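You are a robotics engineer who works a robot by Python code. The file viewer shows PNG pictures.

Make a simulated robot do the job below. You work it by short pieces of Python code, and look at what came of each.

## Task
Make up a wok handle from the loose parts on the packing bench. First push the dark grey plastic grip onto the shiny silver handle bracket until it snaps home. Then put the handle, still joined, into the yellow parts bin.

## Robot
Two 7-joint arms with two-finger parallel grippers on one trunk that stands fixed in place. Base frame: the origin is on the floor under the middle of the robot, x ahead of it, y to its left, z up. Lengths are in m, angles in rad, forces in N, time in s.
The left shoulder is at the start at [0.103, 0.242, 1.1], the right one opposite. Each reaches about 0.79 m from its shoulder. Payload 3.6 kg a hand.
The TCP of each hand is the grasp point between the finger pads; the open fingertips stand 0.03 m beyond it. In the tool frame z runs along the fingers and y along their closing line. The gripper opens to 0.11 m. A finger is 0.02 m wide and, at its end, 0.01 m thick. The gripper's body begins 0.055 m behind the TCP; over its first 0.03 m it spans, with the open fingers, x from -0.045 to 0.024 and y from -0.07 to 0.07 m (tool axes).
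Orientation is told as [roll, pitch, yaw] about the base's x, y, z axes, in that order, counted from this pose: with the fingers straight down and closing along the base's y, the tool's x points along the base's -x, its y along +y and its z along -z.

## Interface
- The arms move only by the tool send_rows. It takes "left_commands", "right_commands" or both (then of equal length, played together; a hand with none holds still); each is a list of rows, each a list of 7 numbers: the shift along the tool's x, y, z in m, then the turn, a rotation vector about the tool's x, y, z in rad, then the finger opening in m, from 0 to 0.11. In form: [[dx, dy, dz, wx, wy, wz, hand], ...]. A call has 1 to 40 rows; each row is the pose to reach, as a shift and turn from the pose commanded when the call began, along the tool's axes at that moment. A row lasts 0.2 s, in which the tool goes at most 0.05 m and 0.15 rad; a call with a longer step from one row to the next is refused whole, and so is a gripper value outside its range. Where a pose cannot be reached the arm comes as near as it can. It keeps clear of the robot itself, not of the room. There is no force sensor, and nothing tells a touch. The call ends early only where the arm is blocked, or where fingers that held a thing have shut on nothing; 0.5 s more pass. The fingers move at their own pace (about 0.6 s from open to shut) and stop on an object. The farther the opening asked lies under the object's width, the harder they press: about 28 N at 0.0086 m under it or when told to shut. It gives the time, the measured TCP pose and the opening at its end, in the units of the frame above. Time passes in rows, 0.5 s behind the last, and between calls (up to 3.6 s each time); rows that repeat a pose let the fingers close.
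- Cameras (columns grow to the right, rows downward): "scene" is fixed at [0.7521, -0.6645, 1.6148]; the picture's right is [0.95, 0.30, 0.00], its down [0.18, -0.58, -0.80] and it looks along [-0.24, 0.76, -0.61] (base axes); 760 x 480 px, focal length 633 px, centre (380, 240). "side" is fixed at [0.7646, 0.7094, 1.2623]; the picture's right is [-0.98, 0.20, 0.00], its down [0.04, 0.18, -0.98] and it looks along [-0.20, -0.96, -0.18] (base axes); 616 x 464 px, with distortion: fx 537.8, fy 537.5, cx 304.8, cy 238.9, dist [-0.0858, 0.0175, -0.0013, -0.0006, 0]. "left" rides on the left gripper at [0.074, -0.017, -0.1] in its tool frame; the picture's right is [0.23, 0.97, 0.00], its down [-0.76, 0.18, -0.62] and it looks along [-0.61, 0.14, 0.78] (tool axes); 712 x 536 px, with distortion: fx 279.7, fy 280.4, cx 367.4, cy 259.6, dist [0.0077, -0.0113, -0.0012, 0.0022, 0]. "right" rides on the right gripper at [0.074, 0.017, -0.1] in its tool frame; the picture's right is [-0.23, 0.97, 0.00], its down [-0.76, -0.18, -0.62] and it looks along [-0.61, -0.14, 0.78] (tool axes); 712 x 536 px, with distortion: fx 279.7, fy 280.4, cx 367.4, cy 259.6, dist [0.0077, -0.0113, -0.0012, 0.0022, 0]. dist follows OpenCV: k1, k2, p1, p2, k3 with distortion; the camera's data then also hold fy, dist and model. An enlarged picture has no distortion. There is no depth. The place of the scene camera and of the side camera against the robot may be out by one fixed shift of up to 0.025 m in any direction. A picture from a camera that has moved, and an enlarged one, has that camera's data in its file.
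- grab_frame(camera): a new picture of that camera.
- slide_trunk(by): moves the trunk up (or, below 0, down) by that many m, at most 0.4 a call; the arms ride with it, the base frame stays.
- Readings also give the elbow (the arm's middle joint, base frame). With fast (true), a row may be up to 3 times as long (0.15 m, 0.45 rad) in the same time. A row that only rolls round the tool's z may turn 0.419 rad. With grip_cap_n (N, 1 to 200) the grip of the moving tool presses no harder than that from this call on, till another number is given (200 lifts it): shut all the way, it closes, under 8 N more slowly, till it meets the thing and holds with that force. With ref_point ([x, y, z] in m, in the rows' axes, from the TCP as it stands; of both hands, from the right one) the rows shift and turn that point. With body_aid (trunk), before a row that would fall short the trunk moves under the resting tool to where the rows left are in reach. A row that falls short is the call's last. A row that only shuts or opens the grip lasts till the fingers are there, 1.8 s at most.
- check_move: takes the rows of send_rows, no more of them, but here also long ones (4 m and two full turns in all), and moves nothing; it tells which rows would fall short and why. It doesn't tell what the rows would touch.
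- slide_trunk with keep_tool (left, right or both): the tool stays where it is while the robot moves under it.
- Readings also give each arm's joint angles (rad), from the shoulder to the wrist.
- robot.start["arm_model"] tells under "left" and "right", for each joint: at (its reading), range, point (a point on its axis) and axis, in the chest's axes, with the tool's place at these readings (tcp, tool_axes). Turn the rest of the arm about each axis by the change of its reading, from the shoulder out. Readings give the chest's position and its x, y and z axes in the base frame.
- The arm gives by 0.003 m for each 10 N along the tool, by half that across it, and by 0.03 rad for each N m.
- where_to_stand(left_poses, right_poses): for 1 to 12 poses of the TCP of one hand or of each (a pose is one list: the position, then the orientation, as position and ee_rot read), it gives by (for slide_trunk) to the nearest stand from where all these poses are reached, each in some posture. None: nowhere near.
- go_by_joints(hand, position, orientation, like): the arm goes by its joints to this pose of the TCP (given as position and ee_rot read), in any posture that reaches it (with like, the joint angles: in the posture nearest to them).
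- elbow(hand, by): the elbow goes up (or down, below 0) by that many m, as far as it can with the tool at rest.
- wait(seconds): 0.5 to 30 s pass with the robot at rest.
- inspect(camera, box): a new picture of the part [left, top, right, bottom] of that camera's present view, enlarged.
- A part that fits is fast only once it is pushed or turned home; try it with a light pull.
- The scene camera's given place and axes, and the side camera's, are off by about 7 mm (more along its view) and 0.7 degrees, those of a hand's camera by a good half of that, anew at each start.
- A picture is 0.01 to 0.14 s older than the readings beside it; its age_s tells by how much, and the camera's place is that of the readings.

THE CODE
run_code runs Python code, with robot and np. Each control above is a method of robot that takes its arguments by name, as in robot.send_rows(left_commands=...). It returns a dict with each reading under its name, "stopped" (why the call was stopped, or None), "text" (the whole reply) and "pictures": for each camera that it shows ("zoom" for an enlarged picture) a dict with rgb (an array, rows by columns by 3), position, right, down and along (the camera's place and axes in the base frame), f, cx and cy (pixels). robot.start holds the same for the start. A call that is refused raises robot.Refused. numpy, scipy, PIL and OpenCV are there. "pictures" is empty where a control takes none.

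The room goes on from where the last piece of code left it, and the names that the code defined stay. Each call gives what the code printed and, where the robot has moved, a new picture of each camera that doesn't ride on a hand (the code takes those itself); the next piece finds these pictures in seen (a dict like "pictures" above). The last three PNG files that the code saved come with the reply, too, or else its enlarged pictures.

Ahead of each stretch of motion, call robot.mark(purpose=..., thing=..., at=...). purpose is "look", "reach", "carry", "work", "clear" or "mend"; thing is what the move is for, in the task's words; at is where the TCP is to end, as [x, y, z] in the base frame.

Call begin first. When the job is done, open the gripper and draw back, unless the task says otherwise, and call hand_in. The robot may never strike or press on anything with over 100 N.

Request:
begin()

```text
The code runs in /workdir/runs/start0.
clock: 0.0
left_position: [0.3362, 0.0931, 1.3104]
left_ee_rot: [-0.002, 0.002, 0.003]
left_grip_width: 0.11
left_joint angles: [2.876, 0.389, -1.613, 1.463, -1.642, 2.615, -2.937]
left_elbow: [0.2446, 0.3354, 1.3633]
right_position: [0.2905, -0.1958, 1.2747]
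right_ee_rot: [-0.001, 0.003, 0.001]
right_grip_width: 0.1099
right_joint angles: [2.841, 0.75, -1.487, 1.826, -1.747, 2.77, -2.974]
right_elbow: [0.2264, -0.4326, 1.3139]
trunk travel left (down, up): [-0.218, 0.545]
chest position: [0.0844, 0.0003, 1.1047]
chest axes: [[0.9729, 0.0, -0.2312], [0.0, 1.0, 0.0001], [0.2312, -0.0001, 0.9729]]
at 0 s; pictures: scene, side
```

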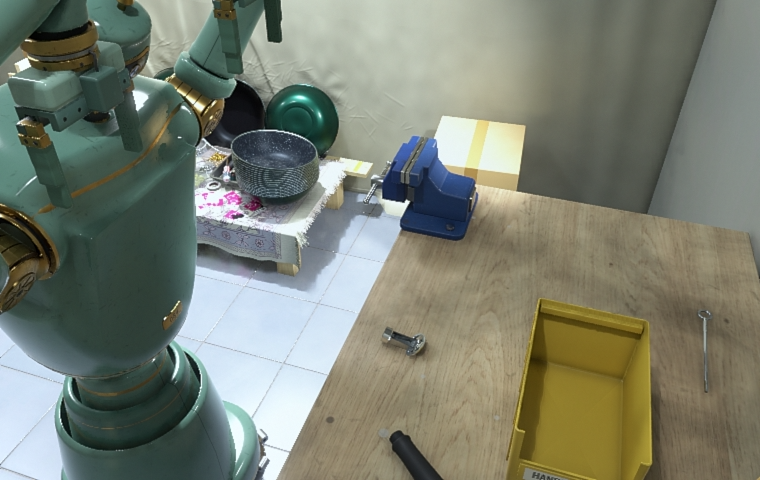

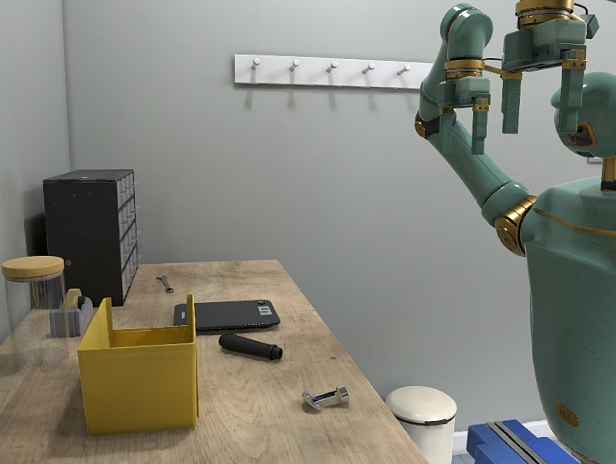

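```python
from PIL import Image
import json
def save(p,name): Image.fromarray(p['rgb']).save(name)
print(robot.start.keys())
print(robot.start['arm_model'])
for k,p in robot.start['pictures'].items(): print(k,{a:b for a,b in p.items() if a!='rgb'})
a=robot.inspect(camera='scene',box=[360,305,450,375]); zs=a['pictures']['zoom']; save(zs,'a.png'); print({x:y for x,y in zs.items() if x!='rgb'}, zs['rgb'].shape)
a=robot.inspect(camera='side',box=[285,365,365,425]); zd=a['pictures']['zoom']; save(zd,'b.png')
a=robot.inspect(camera='side',box=[205,315,295,380]); zg=a['pictures']['zoom']; save(zg,'c.png')
```

```text
dict_keys(['stopped', 'text', 'clock', 'left_position', 'left_ee_rot', 'left_grip_width', 'left_joint angles', 'left_elbow', 'right_position', 'right_ee_rot', 'right_grip_width', 'right_joint angles', 'right_elbow', 'trunk travel left (down, up)', 'chest position', 'chest axes', 'pictures', 'arm_model'])
{'left': {'at': [2.87578, 0.38921, -1.61251, 1.46189, -1.64166, 2.61503, -2.93774], 'range': [[-1.15192, 2.96706], [-0.40143, 2.56563], [-2.56563, 2.56563], [0.03491, 2.51327], [-2.86234, 2.86234], [-2.86234, 2.86234], [-3.00197, 3.00197]], 'point': [[0.0194, 0.1737, 0.0002], [0.0194, 0.2418, 0.0002], [0.0421, 0.2773, 0.0837], [0.0992, 0.3332, 0.2891], [0.121, 0.2663, 0.3553], [0.1533, 0.0944, 0.4434], [0.166, 0.0943, 0.3899]], 'axis': [[0.0, -1.0, 0.0001], [-0.965, 0.0, 0.2622], [-0.2426, -0.3795, -0.8928], [0.96, 0.0386, -0.2772], [-0.1652, 0.8777, -0.4498], [0.0537, 0.8492, 0.5253], [-0.2308, 0.0017, 0.973]], 'slides': [False, False, False, False, False, False, False], 'tcp': [0.1972, 0.094, 0.2585], 'tool_axes': [[-0.973, -0.0021, -0.2308], [-0.0017, 1.0, -0.0021], [0.2308, -0.0017, -0.973]]}, 'right': {'at': [2.84105, 0.75119, -1.48737, 1.82561, -1.7469, 2.76914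, -2.97439], 'range': [[-1.15192, 2.96706], [-0.40143, 2.56563], [-2.56563, 2.56563], [0.03491, 2.51327], [-2.86234, 2.86234], [-2.86234, 2.86234], [-3.00197, 3.00197]], 'point': [[0.0194, -0.1736, 0.0002], [0.0194, -0.2416, 0.0002], [0.0396, -0.3055, 0.0655], [0.0904, -0.4334, 0.2377], [0.1032, -0.3664, 0.3063], [0.1155, -0.1947, 0.3996], [0.1282, -0.1947, 0.3461]], 'axis': [[0.0, -1.0, 0.0001], [0.9553, 0.0, -0.2956], [0.2161, -0.6825, 0.6982], [-0.9688, -0.0609, 0.2403], [0.0631, 0.8769, 0.4766], [-0.0258, 0.8543, -0.5191], [0.23, 0.0011, -0.9732]], 'slides': [False, False, False, False, False, False, False], 'tcp': [0.1592, -0.1945, 0.2147], 'tool_axes': [[-0.9732, -0.0005, -0.23], [-0.0007, 1.0, 0.001], [0.23, 0.0011, -0.9732]]}}
scene {'position': array([ 0.7521, -0.6645,  1.6148]), 'right': array([0.9542, 0.299 , 0.    ]), 'down': array([ 0.1809, -0.5774, -0.7962]), 'along': array([-0.2381,  0.7597, -0.6051]), 'f': 633.0, 'cx': 380.0, 'cy': 240.0, 'age_s': 0.09}
right {'position': array([ 0.2153, -0.1773,  1.3769]), 'right': array([0.2247, 0.9744, 0.0024]), 'down': array([ 0.7629, -0.1774,  0.6217]), 'along': array([ 0.6062, -0.1379, -0.7833]), 'f': 279.7, 'cx': 367.4, 'cy': 259.6, 'fy': 280.4, 'dist': array([ 0.0077, -0.0113, -0.0012,  0.0022,  0.    ]), 'model': 'radial', 'age_s': 0.02}
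left {'position': array([0.2627, 0.0773, 1.4109]), 'right': array([-0.2294,  0.9734, -0.0016]), 'down': array([0.7625, 0.1807, 0.6213]), 'along': array([ 0.605 ,  0.1412, -0.7835]), 'f': 279.7, 'cx': 367.4, 'cy': 259.6, 'fy': 280.4, 'dist': array([ 0.0077, -0.0113, -0.0012,  0.0022,  0.    ]), 'model': 'radial', 'age_s': 0.021}
side {'position': array([0.7646, 0.7094, 1.2623]), 'right': array([-0.9794,  0.202 ,  0.    ]), 'down': array([ 0.0373,  0.181 , -0.9828]), 'along': array([-0.1986, -0.9625, -0.1848]), 'f': 537.8, 'cx': 304.8, 'cy': 238.9, 'fy': 537.5, 'dist': array([-0.0858,  0.0175, -0.0013, -0.0006,  0.    ]), 'model': 'radial', 'age_s': 0.076}
{'position': array([ 0.7521, -0.6645,  1.6148]), 'right': array([0.9542, 0.299 , 0.    ]), 'down': array([ 0.1809, -0.5774, -0.7962]), 'along': array([-0.2381,  0.7597, -0.6051]), 'f': 4340.6, 'cx': 208.6, 'cy': -445.7, 'age_s': 0.09} (480, 760, 3)
at 0 s; pictures: a.png, b.png, c.png
```

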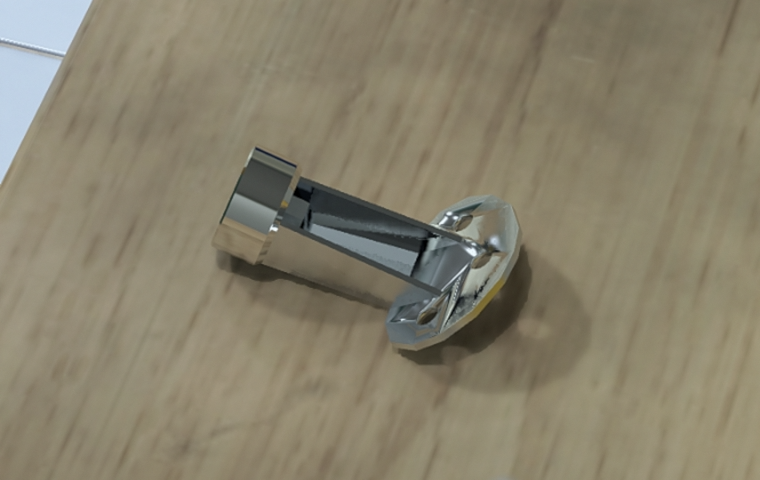

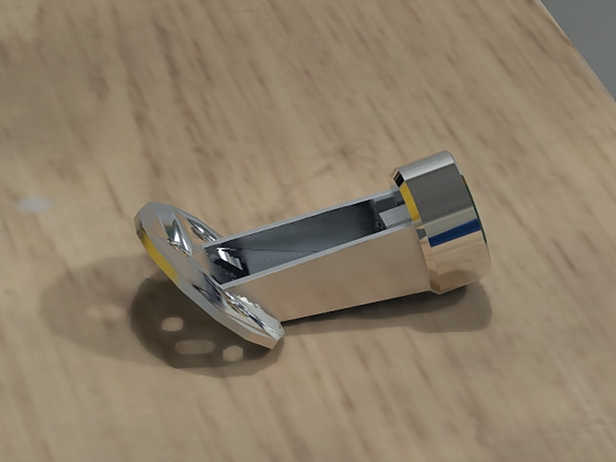

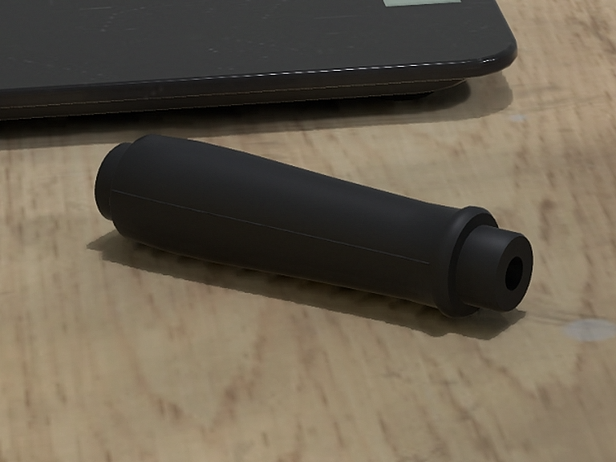

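```python
pl0=robot.grab_frame(camera='left')['pictures']['left']; save(pl0,'a.png')
pr0=robot.grab_frame(camera='right')['pictures']['right']; save(pr0,'b.png')
a=robot.inspect(camera='scene',box=[365,415,465,480]); zsg=a['pictures']['zoom']; save(zsg,'c.png')
```

```text
at 0 s; pictures: a.png, b.png, c.png
```

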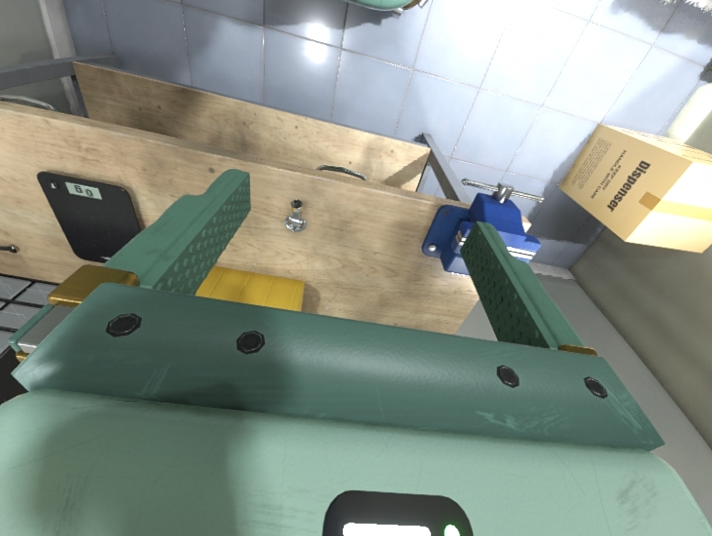

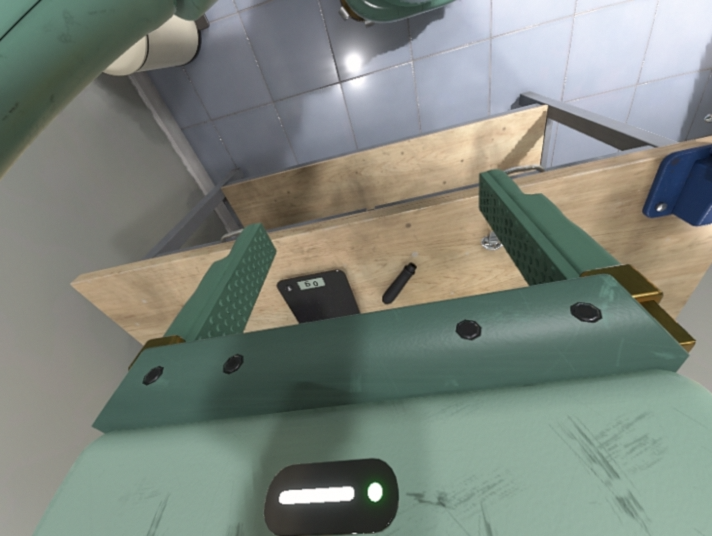

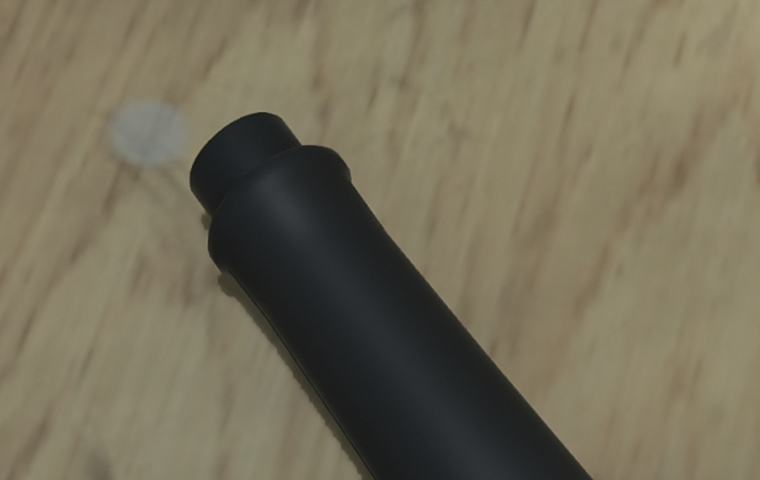

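```python
zl=robot.inspect(camera='left',box=[256,185,336,245])['pictures']['zoom']; save(zl,'a.png')
zr=robot.inspect(camera='right',box=[360,253,440,313])['pictures']['zoom']; save(zr,'b.png')
for z in (zl,zr,zd,zg,zsg): print({x:y for x,y in z.items() if x!='rgb'}, z['rgb'].shape)
```

```text
{'position': array([0.2627, 0.0773, 1.4109]), 'right': array([-0.2294,  0.9734, -0.0016]), 'down': array([0.7625, 0.1807, 0.6213]), 'along': array([ 0.605 ,  0.1412, -0.7835]), 'f': 2485.0, 'cx': 991.2, 'cy': 664.1, 'age_s': 0.021} (539, 712, 3)
{'position': array([ 0.2153, -0.1773,  1.3769]), 'right': array([0.2247, 0.9744, 0.0024]), 'down': array([ 0.7629, -0.1774,  0.6217]), 'along': array([ 0.6062, -0.1379, -0.7833]), 'f': 2491.0, 'cx': 66.5, 'cy': 61.5, 'age_s': 0.02} (539, 712, 3)
{'position': array([0.7646, 0.7094, 1.2623]), 'right': array([-0.9794,  0.202 ,  0.    ]), 'down': array([ 0.0373,  0.181 , -0.9828]), 'along': array([-0.1986, -0.9625, -0.1848]), 'f': 4023.3, 'cx': 154.6, 'cy': -949.4, 'age_s': 0.076} (462, 616, 3)
{'position': array([0.7646, 0.7094, 1.2623]), 'right': array([-0.9794,  0.202 ,  0.    ]), 'down': array([ 0.0373,  0.181 , -0.9828]), 'along': array([-0.1986, -0.9625, -0.1848]), 'f': 3644.7, 'cx': 682.5, 'cy': -510.6, 'age_s': 0.076} (462, 616, 3)
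{'position': array([ 0.7521, -0.6645,  1.6148]), 'right': array([0.9542, 0.299 , 0.    ]), 'down': array([ 0.1809, -0.5774, -0.7962]), 'along': array([-0.2381,  0.7597, -0.6051]), 'f': 4674.5, 'cx': 121.5, 'cy': -1292.3, 'age_s': 0.09} (480, 760, 3)
at 0 s; pictures: a.png, b.png
```

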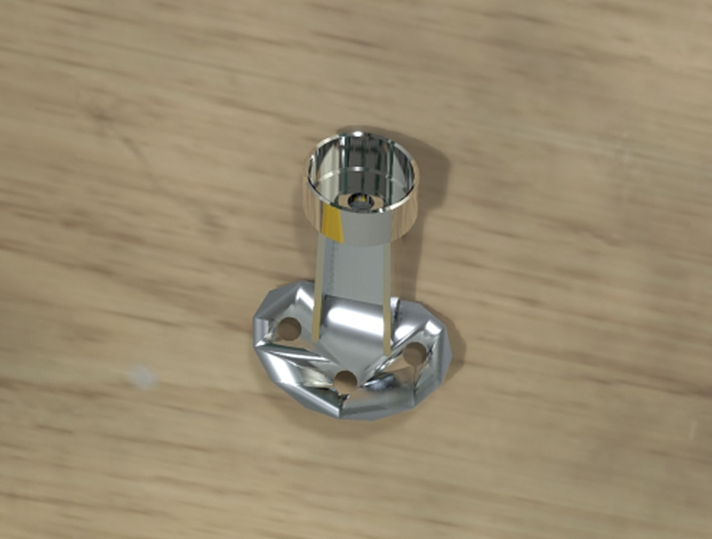

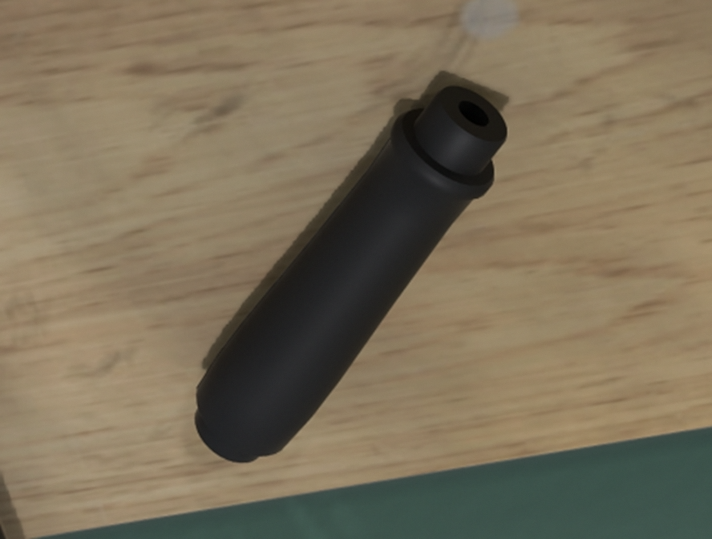

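```python
import cv2
from scipy.spatial.transform import Rotation as Rot
np.set_printoptions(precision=4,suppress=True)
def ray(p,u,v):
    if 'dist' in p:
        K=np.array([[p['f'],0,p['cx']],[0,p['fy'],p['cy']],[0,0,1]])
        x,y=cv2.undistortPoints(np.array([[[u,v]]],float),K,p['dist'])[0,0]
    else: x,y=(u-p['cx'])/p['f'],(v-p['cy'])/p['f']
    d=p['right']*x+p['down']*y+p['along']; return np.array(p['position']),d/np.linalg.norm(d)
def proj(p,X):
    X=np.atleast_2d(X)-p['position']; c=np.stack([X@p['right'],X@p['down'],X@p['along']],1)
    if 'dist' in p:
        K=np.array([[p['f'],0,p['cx']],[0,p['fy'],p['cy']],[0,0,1]])
        return cv2.projectPoints(c,np.zeros(3),np.zeros(3),K,p['dist'])[0][:,0]
    return np.stack([c[:,0]/c[:,2]*p['f']+p['cx'],c[:,1]/c[:,2]*p['f']+p['cy']],1)
def tri(*obs):
    A=np.zeros((3,3));b=np.zeros(3);rs=[ray(*o) for o in obs]
    for o,d in rs:
        M=np.eye(3)-np.outer(d,d);A+=M;b+=M@o
    X=np.linalg.solve(A,b)
    return X,[round(float(np.linalg.norm(np.cross(X-o,d))),4) for o,d in rs]
def onz(p,u,v,z):
    o,d=ray(p,u,v);return o+d*(z-o[2])/d[2]
print('spot1',tri((zr,490,17),(zg,593,329),(zsg,147,132)),tri((zg,593,329),(zsg,147,132)))
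print('spot2',tri((zl,142,376),(zd,33,205)))
print('spigot hole',tri((zr,473,113),(zg,514,273)))
print('holeA',tri((zl,289,328),(zs,429,317)))
print('holeB',tri((zl,345,380),(zs,482,260)))
print('holeC',tri((zl,414,353),(zs,461,222)))
zl2=robot.inspect(camera='left',box=[150,140,270,230])['pictures']['zoom']; save(zl2,'a.png')
zr2=robot.inspect(camera='right',box=[390,195,510,285])['pictures']['zoom']; save(zr2,'b.png')
zs2=robot.inspect(camera='scene',box=[290,320,500,460])['pictures']['zoom']; save(zs2,'c.png')
```

```text
spot1 (array([ 0.6052, -0.1578,  0.8806]), [0.0034, 0.0053, 0.0069]) (array([ 0.6036, -0.1574,  0.8785]), [0.0058, 0.0058])
spot2 (array([ 0.634 , -0.0549,  0.8745]), [0.0018, 0.0018])
spigot hole (array([ 0.6291, -0.1659,  0.8915]), [0.0011, 0.0011])
holeA (array([ 0.5995, -0.0162,  0.8968]), [0.0008, 0.0008])
holeB (array([ 0.6074, -0.0012,  0.9023]), [0.0009, 0.0009])
holeC (array([0.5991, 0.0135, 0.8974]), [0.0007, 0.0007])
at 0 s; pictures: a.png, b.png, c.png
```

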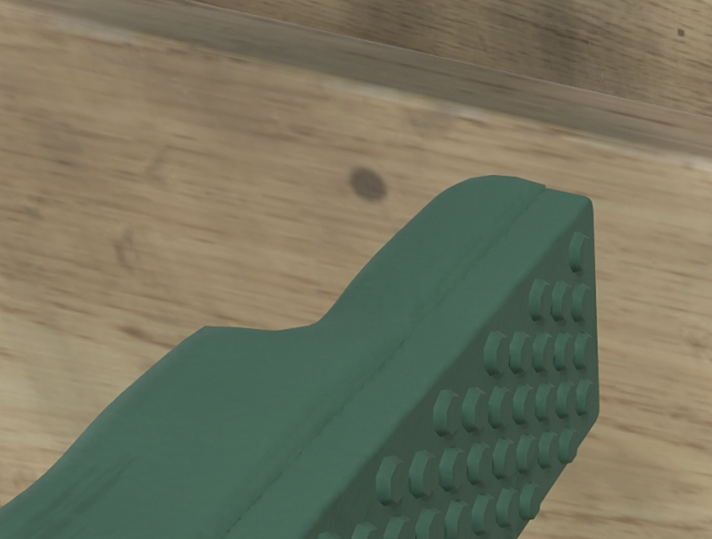

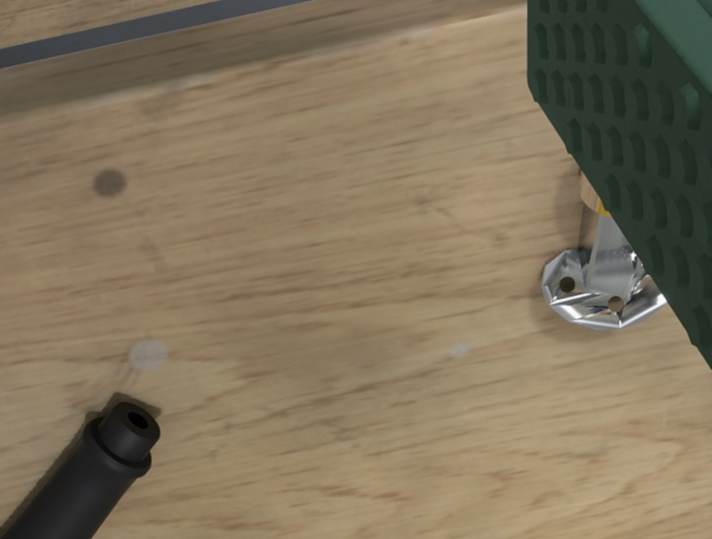

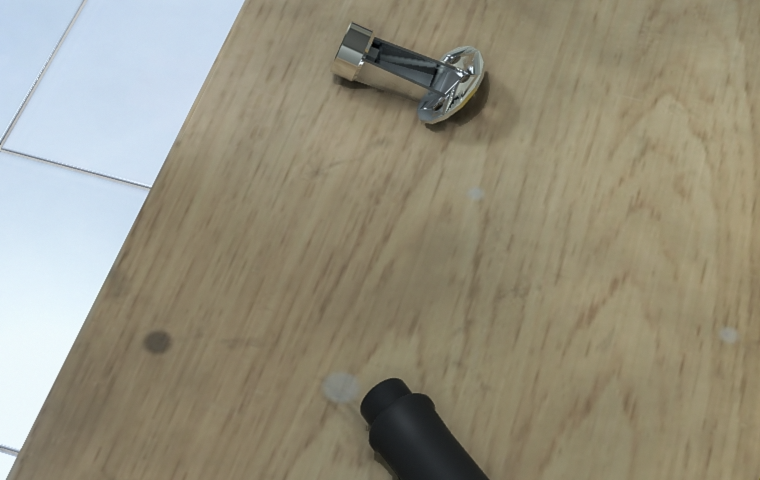

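```python
zd2=robot.inspect(camera='side',box=[200,310,405,464])['pictures']['zoom']; save(zd2,'a.png')
zl3=robot.inspect(camera='left',box=[390,170,550,290])['pictures']['zoom']; save(zl3,'b.png')
zs3=robot.inspect(camera='scene',box=[340,125,530,245])['pictures']['zoom']; save(zs3,'c.png')
```

```text
at 0 s; pictures: a.png, b.png, c.png
```

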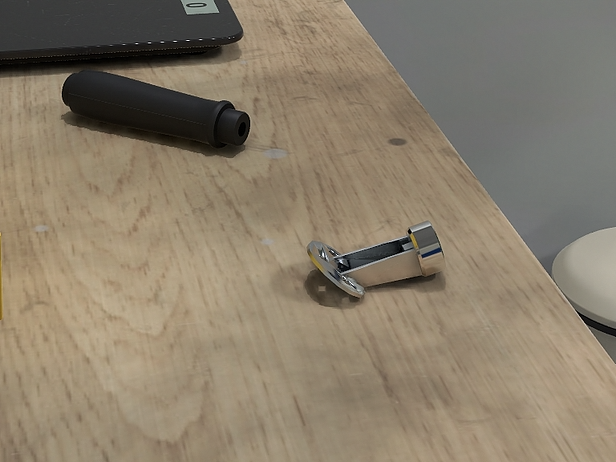

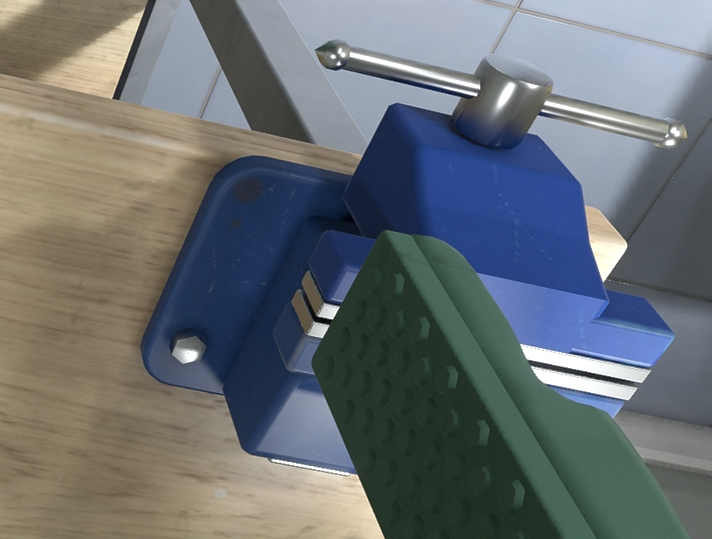

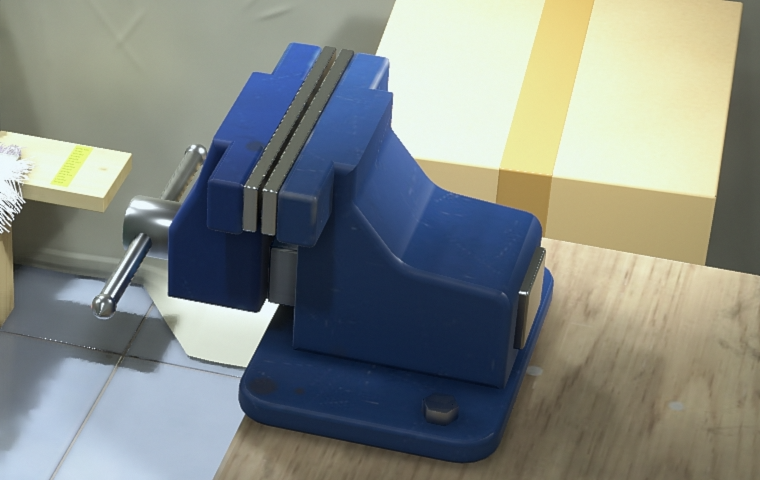

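```python
zd3=robot.inspect(camera='side',box=[165,245,305,350])['pictures']['zoom']; save(zd3,'a.png')
zl4=robot.inspect(camera='left',box=[25,160,155,260])['pictures']['zoom']; save(zl4,'b.png')
zr3=robot.inspect(camera='right',box=[265,250,365,325])['pictures']['zoom']; 
zr4=robot.inspect(camera='right',box=[612,140,712,230])['pictures']['zoom']; 
print(zr3['rgb'].shape,zr4['rgb'].shape)
Image.fromarray(np.vstack([zr3['rgb'],zr4['rgb']])).save('c.png')
```

```text
(539, 712, 3) (539, 712, 3)
at 0 s; pictures: a.png, b.png, c.png
```

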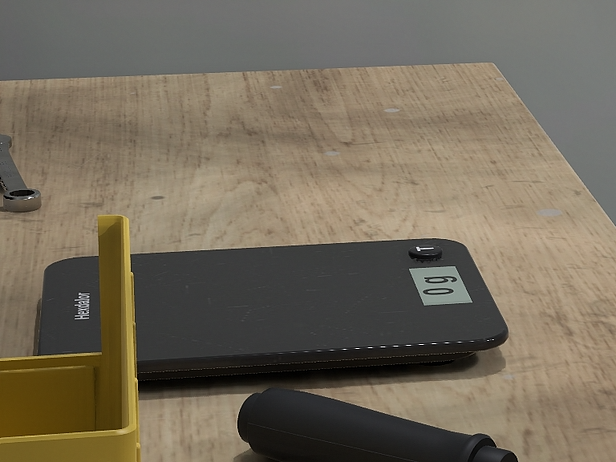

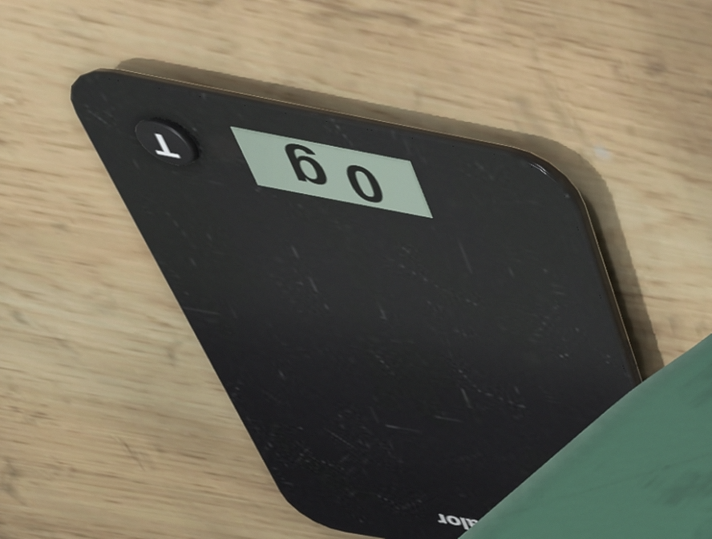

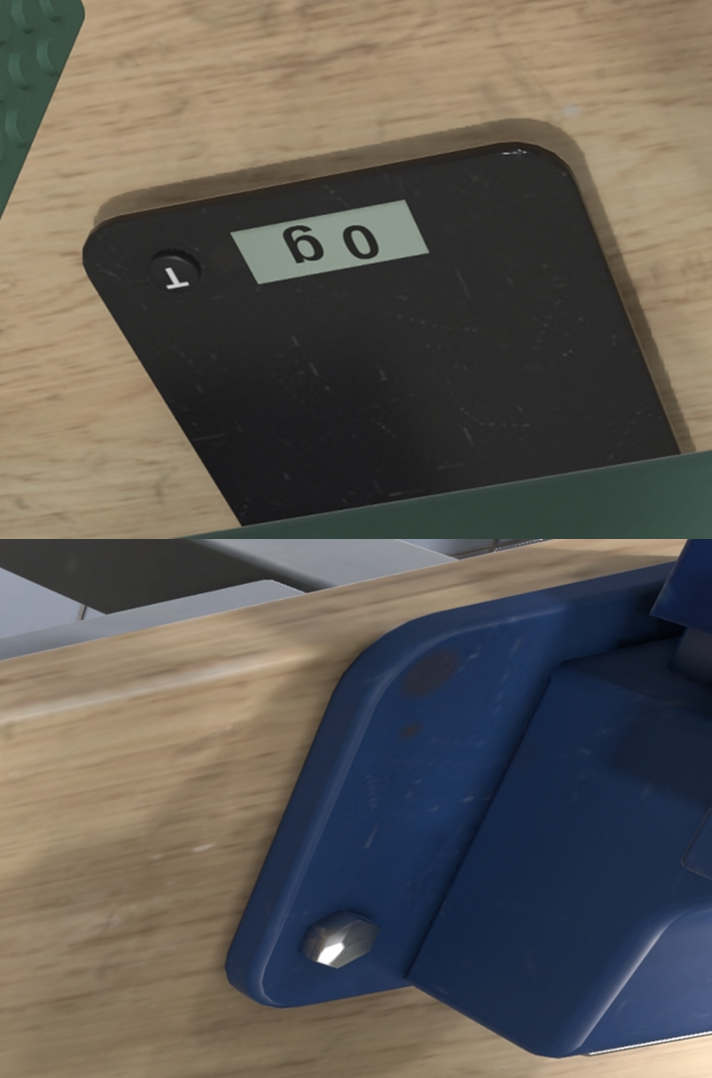

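```python
from scipy.optimize import least_squares
for p in (zs,zsg,zs2,zs3): p['cam']='scene'
for p in (zd,zg,zd2,zd3): p['cam']='side'
for p in (zl,zl2,zl3,zl4,pl0): p['cam']='left'
for p in (zr,zr2,zr3,zr4,pr0): p['cam']='right'
CAMS=['scene','side','left','right']
OBS={
't_spot1':[(zr,490,17),(zg,593,329),(zsg,147,132)],
't_spot2':[(zl,142,376),(zd,33,205),(zr2,457,351),(zs2,476,193)],
't_dark':[(zl2,368,184),(zr2,109,182.5),(zs2,157.5,342),(zd2,397,141.5)],
't_spot3':[(zs2,728,334.5),(zd2,41,229)],
't_spot4':[(zl4,602,152),(zr3,571,111),(zg,517,119)],
't_spot5':[(zl3,219,494)],
'spig':[(zr,473,113),(zg,514,273)],
'hA':[(zl,289,328),(zs,429,317),(zr2,567,284.5)],
'hB':[(zl,345,380),(zs,482,260),(zr2,616,304)],
'hC':[(zl,414,353),(zs,461,222)],
'v1':[(zl3,248,190),(zs3,263,386),(zr4,429,673-539)],
'v2':[(zl3,236,224),(zs3,299,392),(zr4,410,731-539)],
'v3':[(zl3,335,55),(zs3,103,305)],
'v4':[(zl3,672,133),(zs3,196,154)],
'd1':[(zl4,230.5,126.5),(zr3,231,233),(zd3,455,266)],
'd2':[(zl4,411,161),(zr3,404.5,200),(zd3,472.5,302.5)],
'd3':[(zl4,433,218.5),(zr3,429.5,252.5),(zd3,423.5,305)],
'd4':[(zl4,258,184.5),(zr3,258,284),(zd3,409,268)],
}
OBS.pop('t_spot5')
CAL={c:np.zeros(6) for c in CAMS}
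def fix(p,cal=None):
    c=(cal or CAL)[p['cam']]
    M=np.stack([p['right'],p['down'],p['along']],1)
    U,_,Vt=np.linalg.svd(M);M=U@Vt
    M2=M@Rot.from_rotvec(c[3:]).as_matrix()
    q=dict(p);q['position']=p['position']+M@c[:3];q['right'],q['down'],q['along']=M2.T
    return q
def bundle(verbose=True):
    global CAL,PTS,ZT
    names=list(OBS)
    x0=np.concatenate([np.concatenate([CAL[c] for c in CAMS]),[0,0,0,0.878]]+[tri(*[(fix(p),u,v) for p,u,v in OBS[n]])[0] for n in names])
    def res(x):
        cal={c:x[6*i:6*i+6] for i,c in enumerate(CAMS)};sh=x[24:27];zt=x[27];r=[]
        cache={}
        for i,n in enumerate(names):
            X=x[28+3*i:31+3*i]
            for p,u,v in OBS[n]:
                if id(p) not in cache: cache[id(p)]=fix(p,cal)
                r+=list((proj(cache[id(p)],X)[0]-[u,v])/max(1.0,p['f']/1800))
            if n.startswith('t_'): r.append((X[2]-zt)/0.0002)
        for c,p in (('scene',zs),('side',zd)):
            M=np.stack([p['right'],p['down'],p['along']],1)
            r+=list((cal[c][:3]-M.T@sh)/np.array([.005,.005,.008]))+list(cal[c][3:]/0.008)
        r+=list(sh/0.012)
        for c in ('left','right'): r+=list(cal[c][:3]/0.0025)+list(cal[c][3:]/0.005)
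        return np.array(r)
    s=least_squares(res,x0,x_scale=0.001);x=s.x
    CAL={c:x[6*i:6*i+6] for i,c in enumerate(CAMS)};ZT=x[27]
    PTS={n:x[28+3*i:31+3*i] for i,n in enumerate(names)}
    sd=np.sqrt(np.diag(np.linalg.inv(s.jac.T@s.jac)))
    if verbose:
        print('cost',s.cost,len(s.fun),'max',np.abs(s.fun).max(),'zt',ZT,sd[27],'shift',x[24:27])
        for c in CAMS: print(c,CAL[c])
        for i,n in enumerate(names): print(n,PTS[n],sd[28+3*i:31+3*i])
bundle()
```

```text
cost 10.103536861923413 128 max 1.526508463939123 zt 0.8857390331493891 0.004063057483907512 shift [0.0019 0.0027 0.0053]
scene [ 0.0041 -0.0048  0.0002 -0.0069 -0.0044 -0.0122]
side [-0.0004 -0.0066 -0.004   0.0046  0.0055 -0.0029]
left [ 0.0007 -0.0005  0.0011 -0.0018  0.0043 -0.0015]
right [-0.0009  0.0006 -0.0007  0.0031 -0.0037  0.0073]
t_spot1 [ 0.6035 -0.1612  0.8858] [0.0034 0.0027 0.0041]
t_spot2 [ 0.6287 -0.0494  0.8857] [0.0035 0.0026 0.0041]
t_dark [ 0.5265 -0.1647  0.8857] [0.003  0.0026 0.0041]
t_spot3 [ 0.7451 -0.0883  0.8857] [0.0041 0.0028 0.0041]
t_spot4 [ 0.5967 -0.3196  0.8857] [0.0035 0.0033 0.0041]
spig [ 0.6222 -0.1695  0.8994] [0.0035 0.0027 0.004 ]
hA [ 0.6015 -0.0133  0.8932] [0.0034 0.0025 0.0041]
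hB [0.6094 0.0017 0.899 ] [0.0034 0.0025 0.0041]
hC [0.601  0.0164 0.8939] [0.0034 0.0026 0.0041]
v1 [0.5002 0.3006 0.8984] [0.0032 0.0038 0.0046]
v2 [0.5181 0.3022 0.8987] [0.0032 0.0038 0.0045]
v3 [0.4201 0.2956 0.9319] [0.0028 0.0038 0.0046]
v4 [0.4194 0.4491 0.9297] [0.0029 0.0055 0.0051]
d1 [ 0.6053 -0.4353  0.9047] [0.0037 0.0041 0.0041]
d2 [ 0.6053 -0.3761  0.9043] [0.0036 0.0037 0.0041]
d3 [ 0.6291 -0.3759  0.9045] [0.0037 0.0037 0.0041]
d4 [ 0.629  -0.4353  0.9046] [0.0038 0.0041 0.0041]
at 0 s; pictures: none, as the robot has not moved
```

```python
def T(*obs): return tri(*[(fix(p),u,v) for p,u,v in obs])
print('cup mouth',T((zl,362,171),(zs,231,197),(zd,469,212)))
print('neck edge -y plate end',T((zl,316,339),(zs,440,293),(zd,206,248)))
print('neck edge +y plate end',T((zl,388,352),(zs,474,245),(zd,223,288)))
print('tail',T((zr,231,432),(zg,116,181)))
def line_from(*views):
    ns=[];cs=[]
    for p,a,b in views:
        q=fix(p);o,d1=ray(q,*a);_,d2=ray(q,*b);n=np.cross(d1,d2);n/=np.linalg.norm(n);ns.append(n);cs.append(n@o)
    ns=np.array(ns);u,s,vt=np.linalg.svd(ns);return vt[-1],s
print(line_from((zl,(316,339),(322,238)),(zs,(440,293),(281,221)),(zd,(206,248),(393,190))))
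print(line_from((zl,(388,352),(387,245)),(zs,(474,245),(301,179)),(zd,(223,288),(411,225))))
def crop(p,box,s,name,gain=1):
    im=Image.fromarray(np.clip(p['rgb'].astype(float)*gain,0,255).astype(np.uint8)).crop(box);im=im.resize((im.width*s,im.height*s),Image.BICUBIC);im.save(name)
crop(zl,(240,110,480,430),3,'a.png');crop(zs,(200,130,540,370),3,'b.png');crop(zd,(120,130,510,380),3,'c.png')
```

```text
cup mouth (array([0.5507, 0.0012, 0.9009]), [0.0004, 0.0004, 0.0003])
neck edge -y plate end (array([ 0.6021, -0.0067,  0.8946]), [0.0, 0.0003, 0.0003])
neck edge +y plate end (array([0.6034, 0.0103, 0.894 ]), [0.0011, 0.0022, 0.0015])
tail (array([ 0.7194, -0.2501,  0.9011]), [0.0005, 0.0005])
(array([ 0.9708, -0.0285, -0.2381]), array([1.337 , 1.1011, 0.0062]))
(array([ 0.9736,  0.041 , -0.2244]), array([1.3376, 1.1003, 0.0098]))
at 0 s; pictures: a.png, b.png, c.png
```

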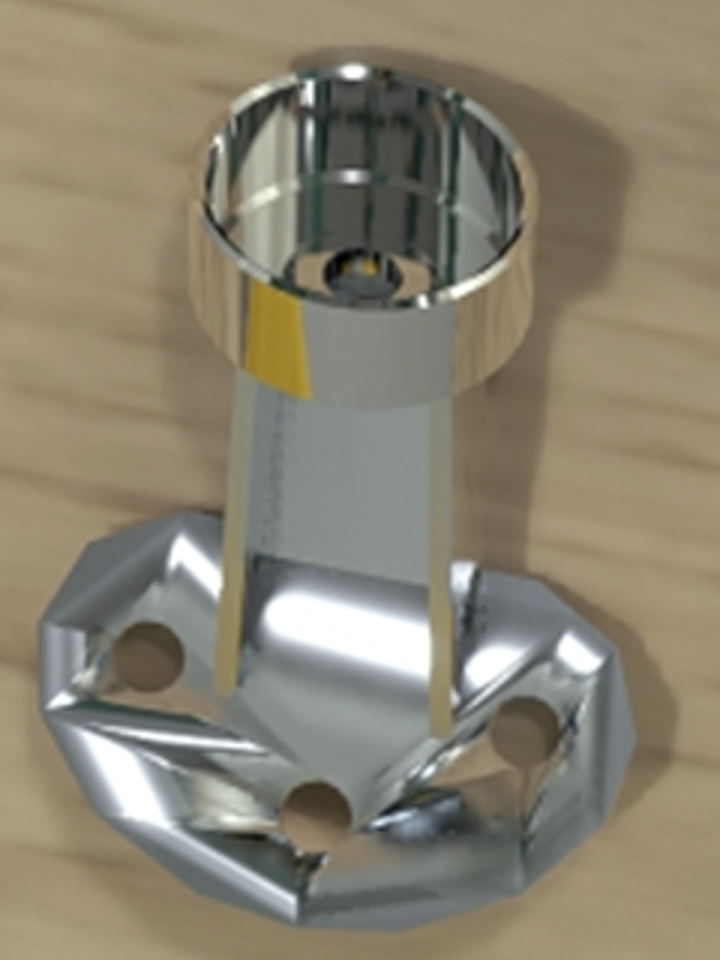

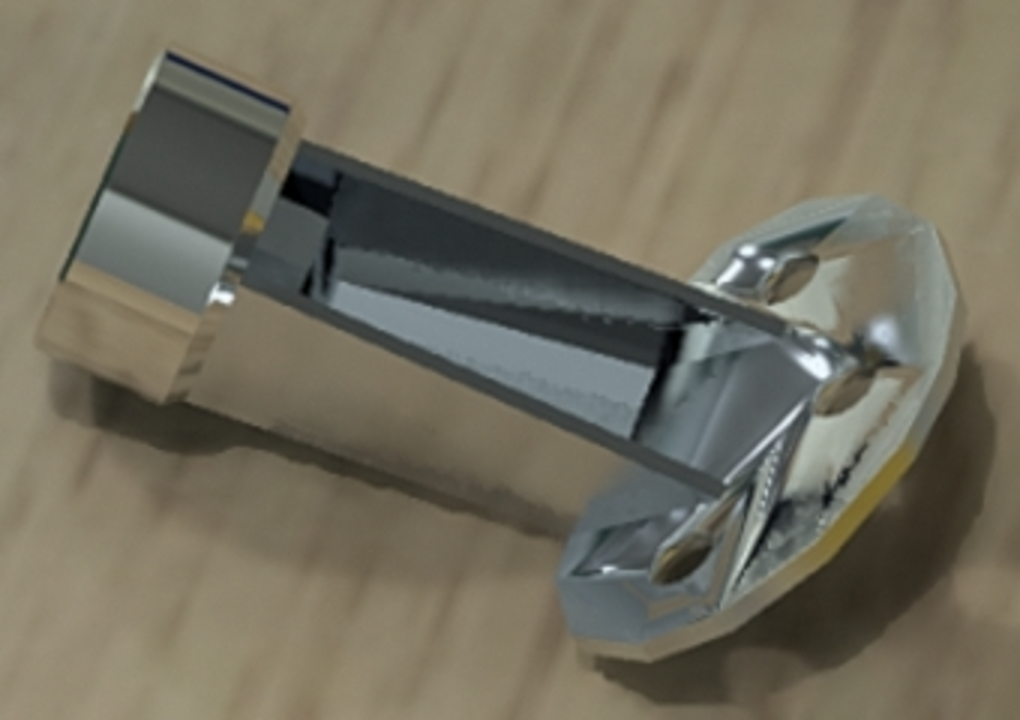

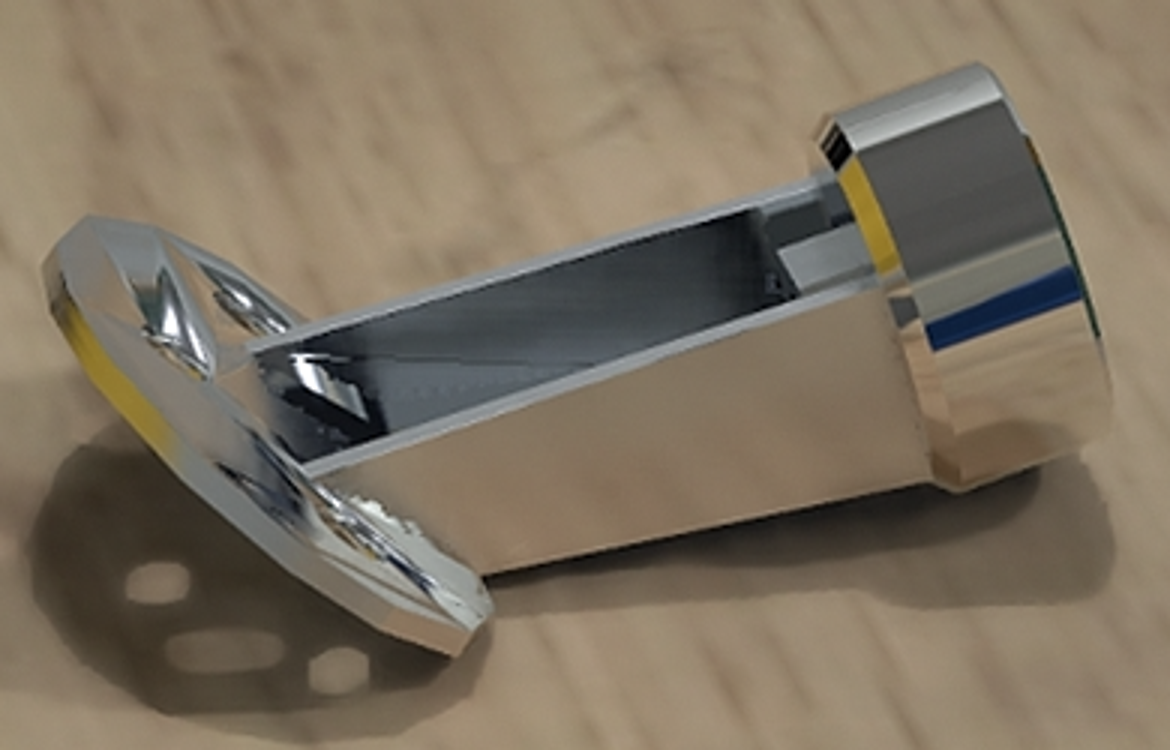

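```python
def unc(pts,box,s): return [(box[0]+(x+.5)/s-.5,box[1]+(y+.5)/s-.5) for x,y in pts]
def axv(az,el): return np.array([np.cos(az)*np.cos(el),np.sin(az)*np.cos(el),np.sin(el)])
def circ(c,a,r,n=180):
    e1=np.cross(a,[0,0,1.]) if abs(a[2])<0.95 else np.cross(a,[1.,0,0]);e1/=np.linalg.norm(e1);e2=np.cross(a,e1);t=np.linspace(0,2*np.pi,n+1)[:,None]
    return c+r*(np.cos(t)*e1+np.sin(t)*e2)
def pdist(P,pts):
    out=[];A=P[:-1];B=P[1:];D=B-A;L=(D**2).sum(1)+1e-12;cen=P.mean(0)
    for q in np.array(pts,float):
        t=np.clip(((q-A)*D).sum(1)/L,0,1);N=A+t[:,None]*D;d=np.linalg.norm(N-q,axis=1);i=d.argmin()
        out.append(d[i]*np.sign(D[i,0]*(q-A[i])[1]-D[i,1]*(q-A[i])[0]))
    return np.array(out)
cupobs=[(zl,0,unc([(355,62),(280,75),(230,108),(196,165),(197,215),(240,275),(305,303),(380,310),(455,295),(515,250),(538,195),(520,135),(470,88),(410,66)],(240,110),3)),
(zl,1,unc([(192,305),(245,368),(312,398),(385,408),(452,395),(515,350)],(240,110),3)),
(zs,0,unc([(165,50),(137,113),(106,192),(64,278),(38,342)],(200,130),3)),
(zs,1,unc([(292,106),(277,143),(232,243),(202,316),(166,402)],(200,130),3)),
(zd,0,unc([(982,62),(1003,98),(1025,135),(1058,228),(1083,302),(1108,400)],(120,130),3)),
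(zd,1,unc([(833,117),(856,152),(900,272),(932,352),(950,440),(960,490)],(120,130),3))]
def res(x):
    a=axv(x[3],x[4]);r=[]
    offs={id(zl):x[7:9],id(zs):x[9:11],id(zd):x[11:13]}
    for p,k,pts in cupobs: r+=list(pdist(proj(fix(p),circ(x[:3]-k*x[6]*a,a,x[5]))+offs[id(p)],pts))
    return np.array(r+list(x[7:]/1.0))
s=least_squares(res,[.5507,.0012,.9009,np.pi,.23,.0135,.011,0,0,0,0,0,0],x_scale=[.001]*3+[.02]*2+[.001]*2+[1]*6)
print(s.x,np.degrees(s.x[3:5]),np.std(s.fun));cupx=s.x.copy()
def overlay(p,curves,box,s,gain=1,q=None):
    im=np.array(Image.fromarray(np.clip(p['rgb'].astype(float)*gain,0,255).astype(np.uint8)).crop(box).resize((int((box[2]-box[0])*s),int((box[3]-box[1])*s)),Image.BICUBIC))
    for C in curves:
        P=(proj(q or fix(p),C)-box[:2]+.5)*s-.5
        cv2.polylines(im,[np.round(P*16).astype(np.int32)],False,(255,0,0),1,cv2.LINE_AA,4)
    return im
a=axv(*cupx[3:5]);cv=[circ(cupx[:3],a,cupx[5]),circ(cupx[:3]-cupx[6]*a,a,cupx[5]),np.array([cupx[:3],cupx[:3]-.06*a])]
Image.fromarray(np.hstack([overlay(zl,cv,(270,110,450,290),2.5),overlay(zs,cv,(190,120,370,300),2.5),overlay(zd,cv,(340,130,520,310),2.5)])).save('a.png')
crop(zr,(170,60,540,480),2,'b.png',2.2);crop(zg,(70,110,560,350),2,'c.png',2.2)
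```

```text
[ 0.5511  0.0013  0.9014  3.1478  0.2794  0.0128  0.0106  0.5047 -0.7508
  0.4168  0.1992 -0.1769 -0.5167] [180.3563  16.0107] 0.9135193564265605
at 0 s; pictures: a.png, b.png, c.png
```

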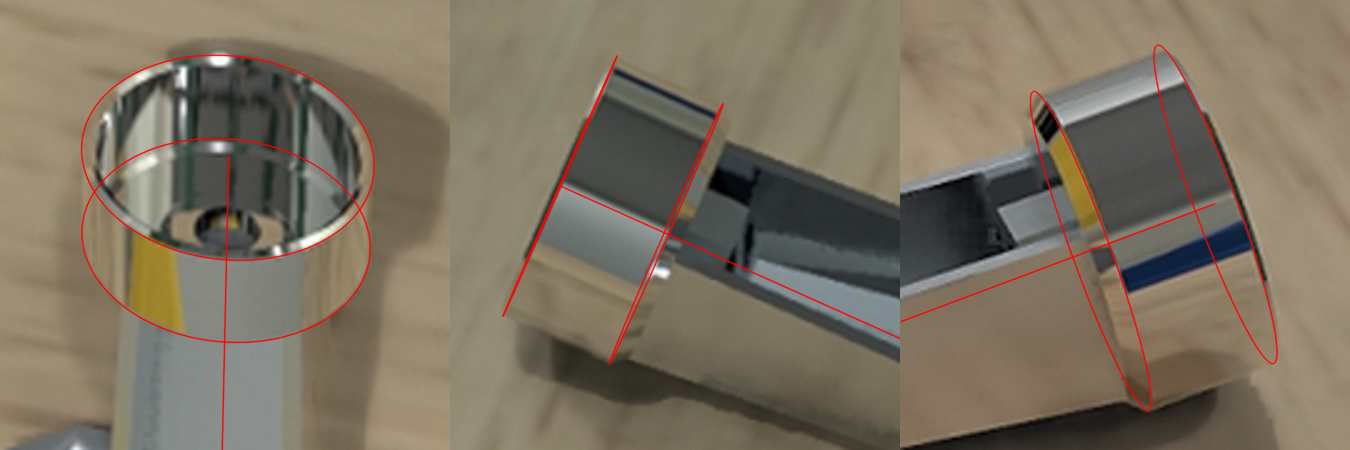

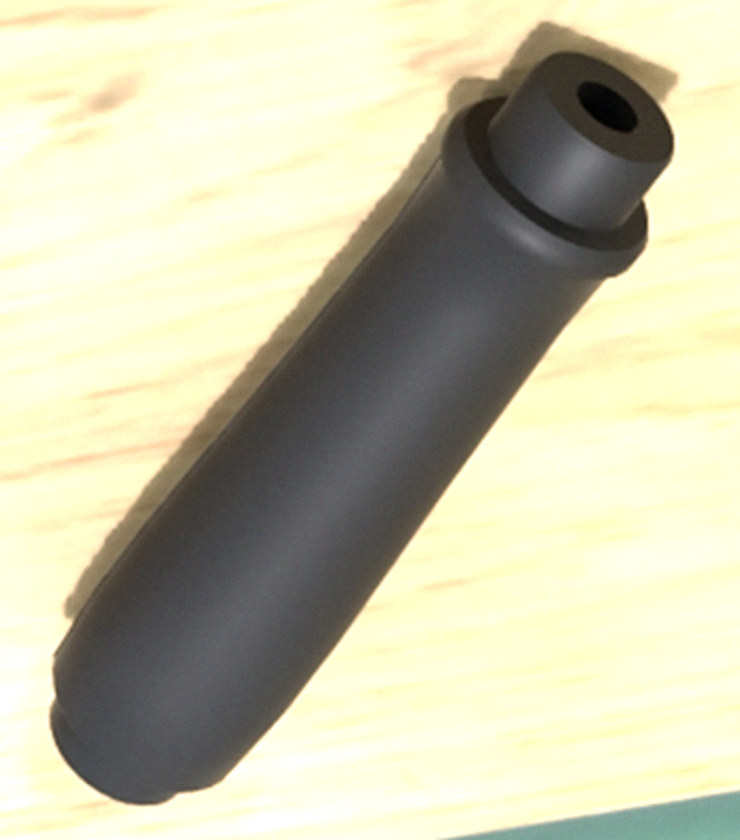

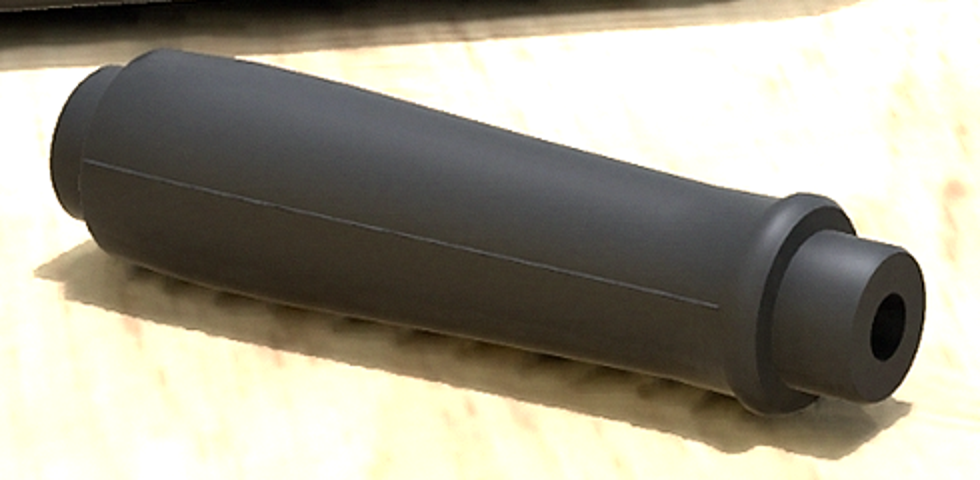

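```python
B1=(170,60);B2=(70,110)
gobs=[(zr,'face',unc([(582,51),(555,60),(543,85),(556,120),(590,150),(630,163),(660,158),(673,135),(660,95),(625,63)],B1,2)),
(zr,'base',unc([(490,135),(497,168),(525,203),(565,226),(600,230),(622,221)],B1,2)),
(zr,'tail',unc([(52,720),(63,755),(100,790),(145,803),(170,797)],B1,2)),
(zg,'face',unc([(900,247),(875,268),(857,305),(851,350),(860,388),(878,401),(903,380),(921,335),(925,295),(917,260)],B2,2)),
(zg,'base',unc([(825,229),(800,250),(782,290),(775,335),(781,372),(795,388)],B2,2)),
(zg,'tail',unc([(108,66),(80,82),(58,120),(50,160),(57,198),(75,217)],B2,2)),
(zsg,'face',[(190,180),(198,155),(225,127),(250,114),(270,113),(281,119)])]
def res(x):
    a=axv(x[3],x[4]);r=[]
    offs={id(zr):x[9:11],id(zg):x[11:13],id(zsg):x[13:15]}
    for p,k,pts in gobs:
        d,rad={'face':(0,x[5]),'base':(x[6],x[5]),'tail':(x[7],x[8])}[k]
        r+=list(pdist(proj(fix(p),circ(x[:3]-d*a,a,rad))+offs[id(p)],pts))
    return np.array(r+list(x[9:]/1.0))
s=least_squares(res,[.6222,-.1695,.8994,2.45,0,.0103,.012,.13,.0103,0,0,0,0,0,0],x_scale=[.001]*3+[.02]*2+[.001]*4+[1]*6)
print(s.x,np.degrees(s.x[3:5]),np.std(s.fun));gx=s.x.copy();ga=axv(*gx[3:5])
# radius profile from the silhouette
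from scipy.ndimage import map_coordinates
def profile(p,c,a,ds):
    q=fix(p);g=p['rgb'].astype(float).mean(2);out=[]
    for d in ds:
        X=c-d*a;n=np.cross(a,X-q['position']);n/=np.linalg.norm(n);rr=[]
        for sg in (1,-1):
            r=np.arange(0.006,0.022,0.00005);P=proj(q,X+sg*r[:,None]*n);v=map_coordinates(g,[P[:,1],P[:,0]],order=1);rr.append(r[np.argmax(v>62)])
        out.append(rr)
    return np.array(out)
ds=np.arange(0.005,0.135,0.005)
print(np.c_[ds,profile(zr,gx[:3],ga,ds),profile(zg,gx[:3],ga,ds)]*1000)
zb1=robot.inspect(camera='scene',box=[470,285,690,480])['pictures']['zoom'];zb1['cam']='scene';save(zb1,'a.png')
zb2=robot.inspect(camera='side',box=[55,285,225,445])['pictures']['zoom'];zb2['cam']='side';save(zb2,'b.png')
```

```text
[ 0.6225 -0.1698  0.8993  2.4444 -0.0095  0.0099  0.0117  0.1266  0.0103
  1.2002 -0.4324  1.1427 -1.1872  0.5083  1.0854] [140.0538  -0.5463] 1.4548147292600904
[[  5.    12.7   10.35   6.2   17.  ]
 [ 10.    16.3   13.25  13.15  18.05]
 [ 15.    14.6   14.45  14.5   18.1 ]
 [ 20.    14.65  12.85   8.6   19.4 ]
 [ 25.    14.65  12.75  12.9   19.05]
 [ 30.    15.35  12.65  12.8   19.15]
 [ 35.    15.45  12.85  12.95  19.05]
 [ 40.    15.4   12.95  13.2   19.35]
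 [ 45.    15.5   13.1   13.4   19.35]
 [ 50.    15.7   13.25  13.55  19.6 ]
 [ 55.    16.15  13.4   13.7   19.55]
 [ 60.    16.45  13.6   13.9   19.65]
 [ 65.    16.55  13.85  14.2   19.85]
 [ 70.    16.8   14.05  14.45  19.95]
 [ 75.    17.1   14.25  14.7   19.75]
 [ 80.    17.2   14.5   15.    19.8 ]
 [ 85.    17.35  14.75  15.2   20.45]
 [ 90.    17.55  14.95  15.5   20.65]
 [ 95.    17.45  14.95  15.6   20.6 ]
 [100.    17.65  15.    15.7   20.6 ]
 [105.    17.35  15.    15.75  20.6 ]
 [110.    16.45  14.7   15.7   20.8 ]
 [115.    14.75  14.35   6.    20.75]
 [120.    14.35  13.95   6.    20.1 ]
 [125.    11.45  11.3   11.5   10.1 ]
 [130.     9.25   9.1    9.55   8.3 ]]
at 0 s; pictures: a.png, b.png
```

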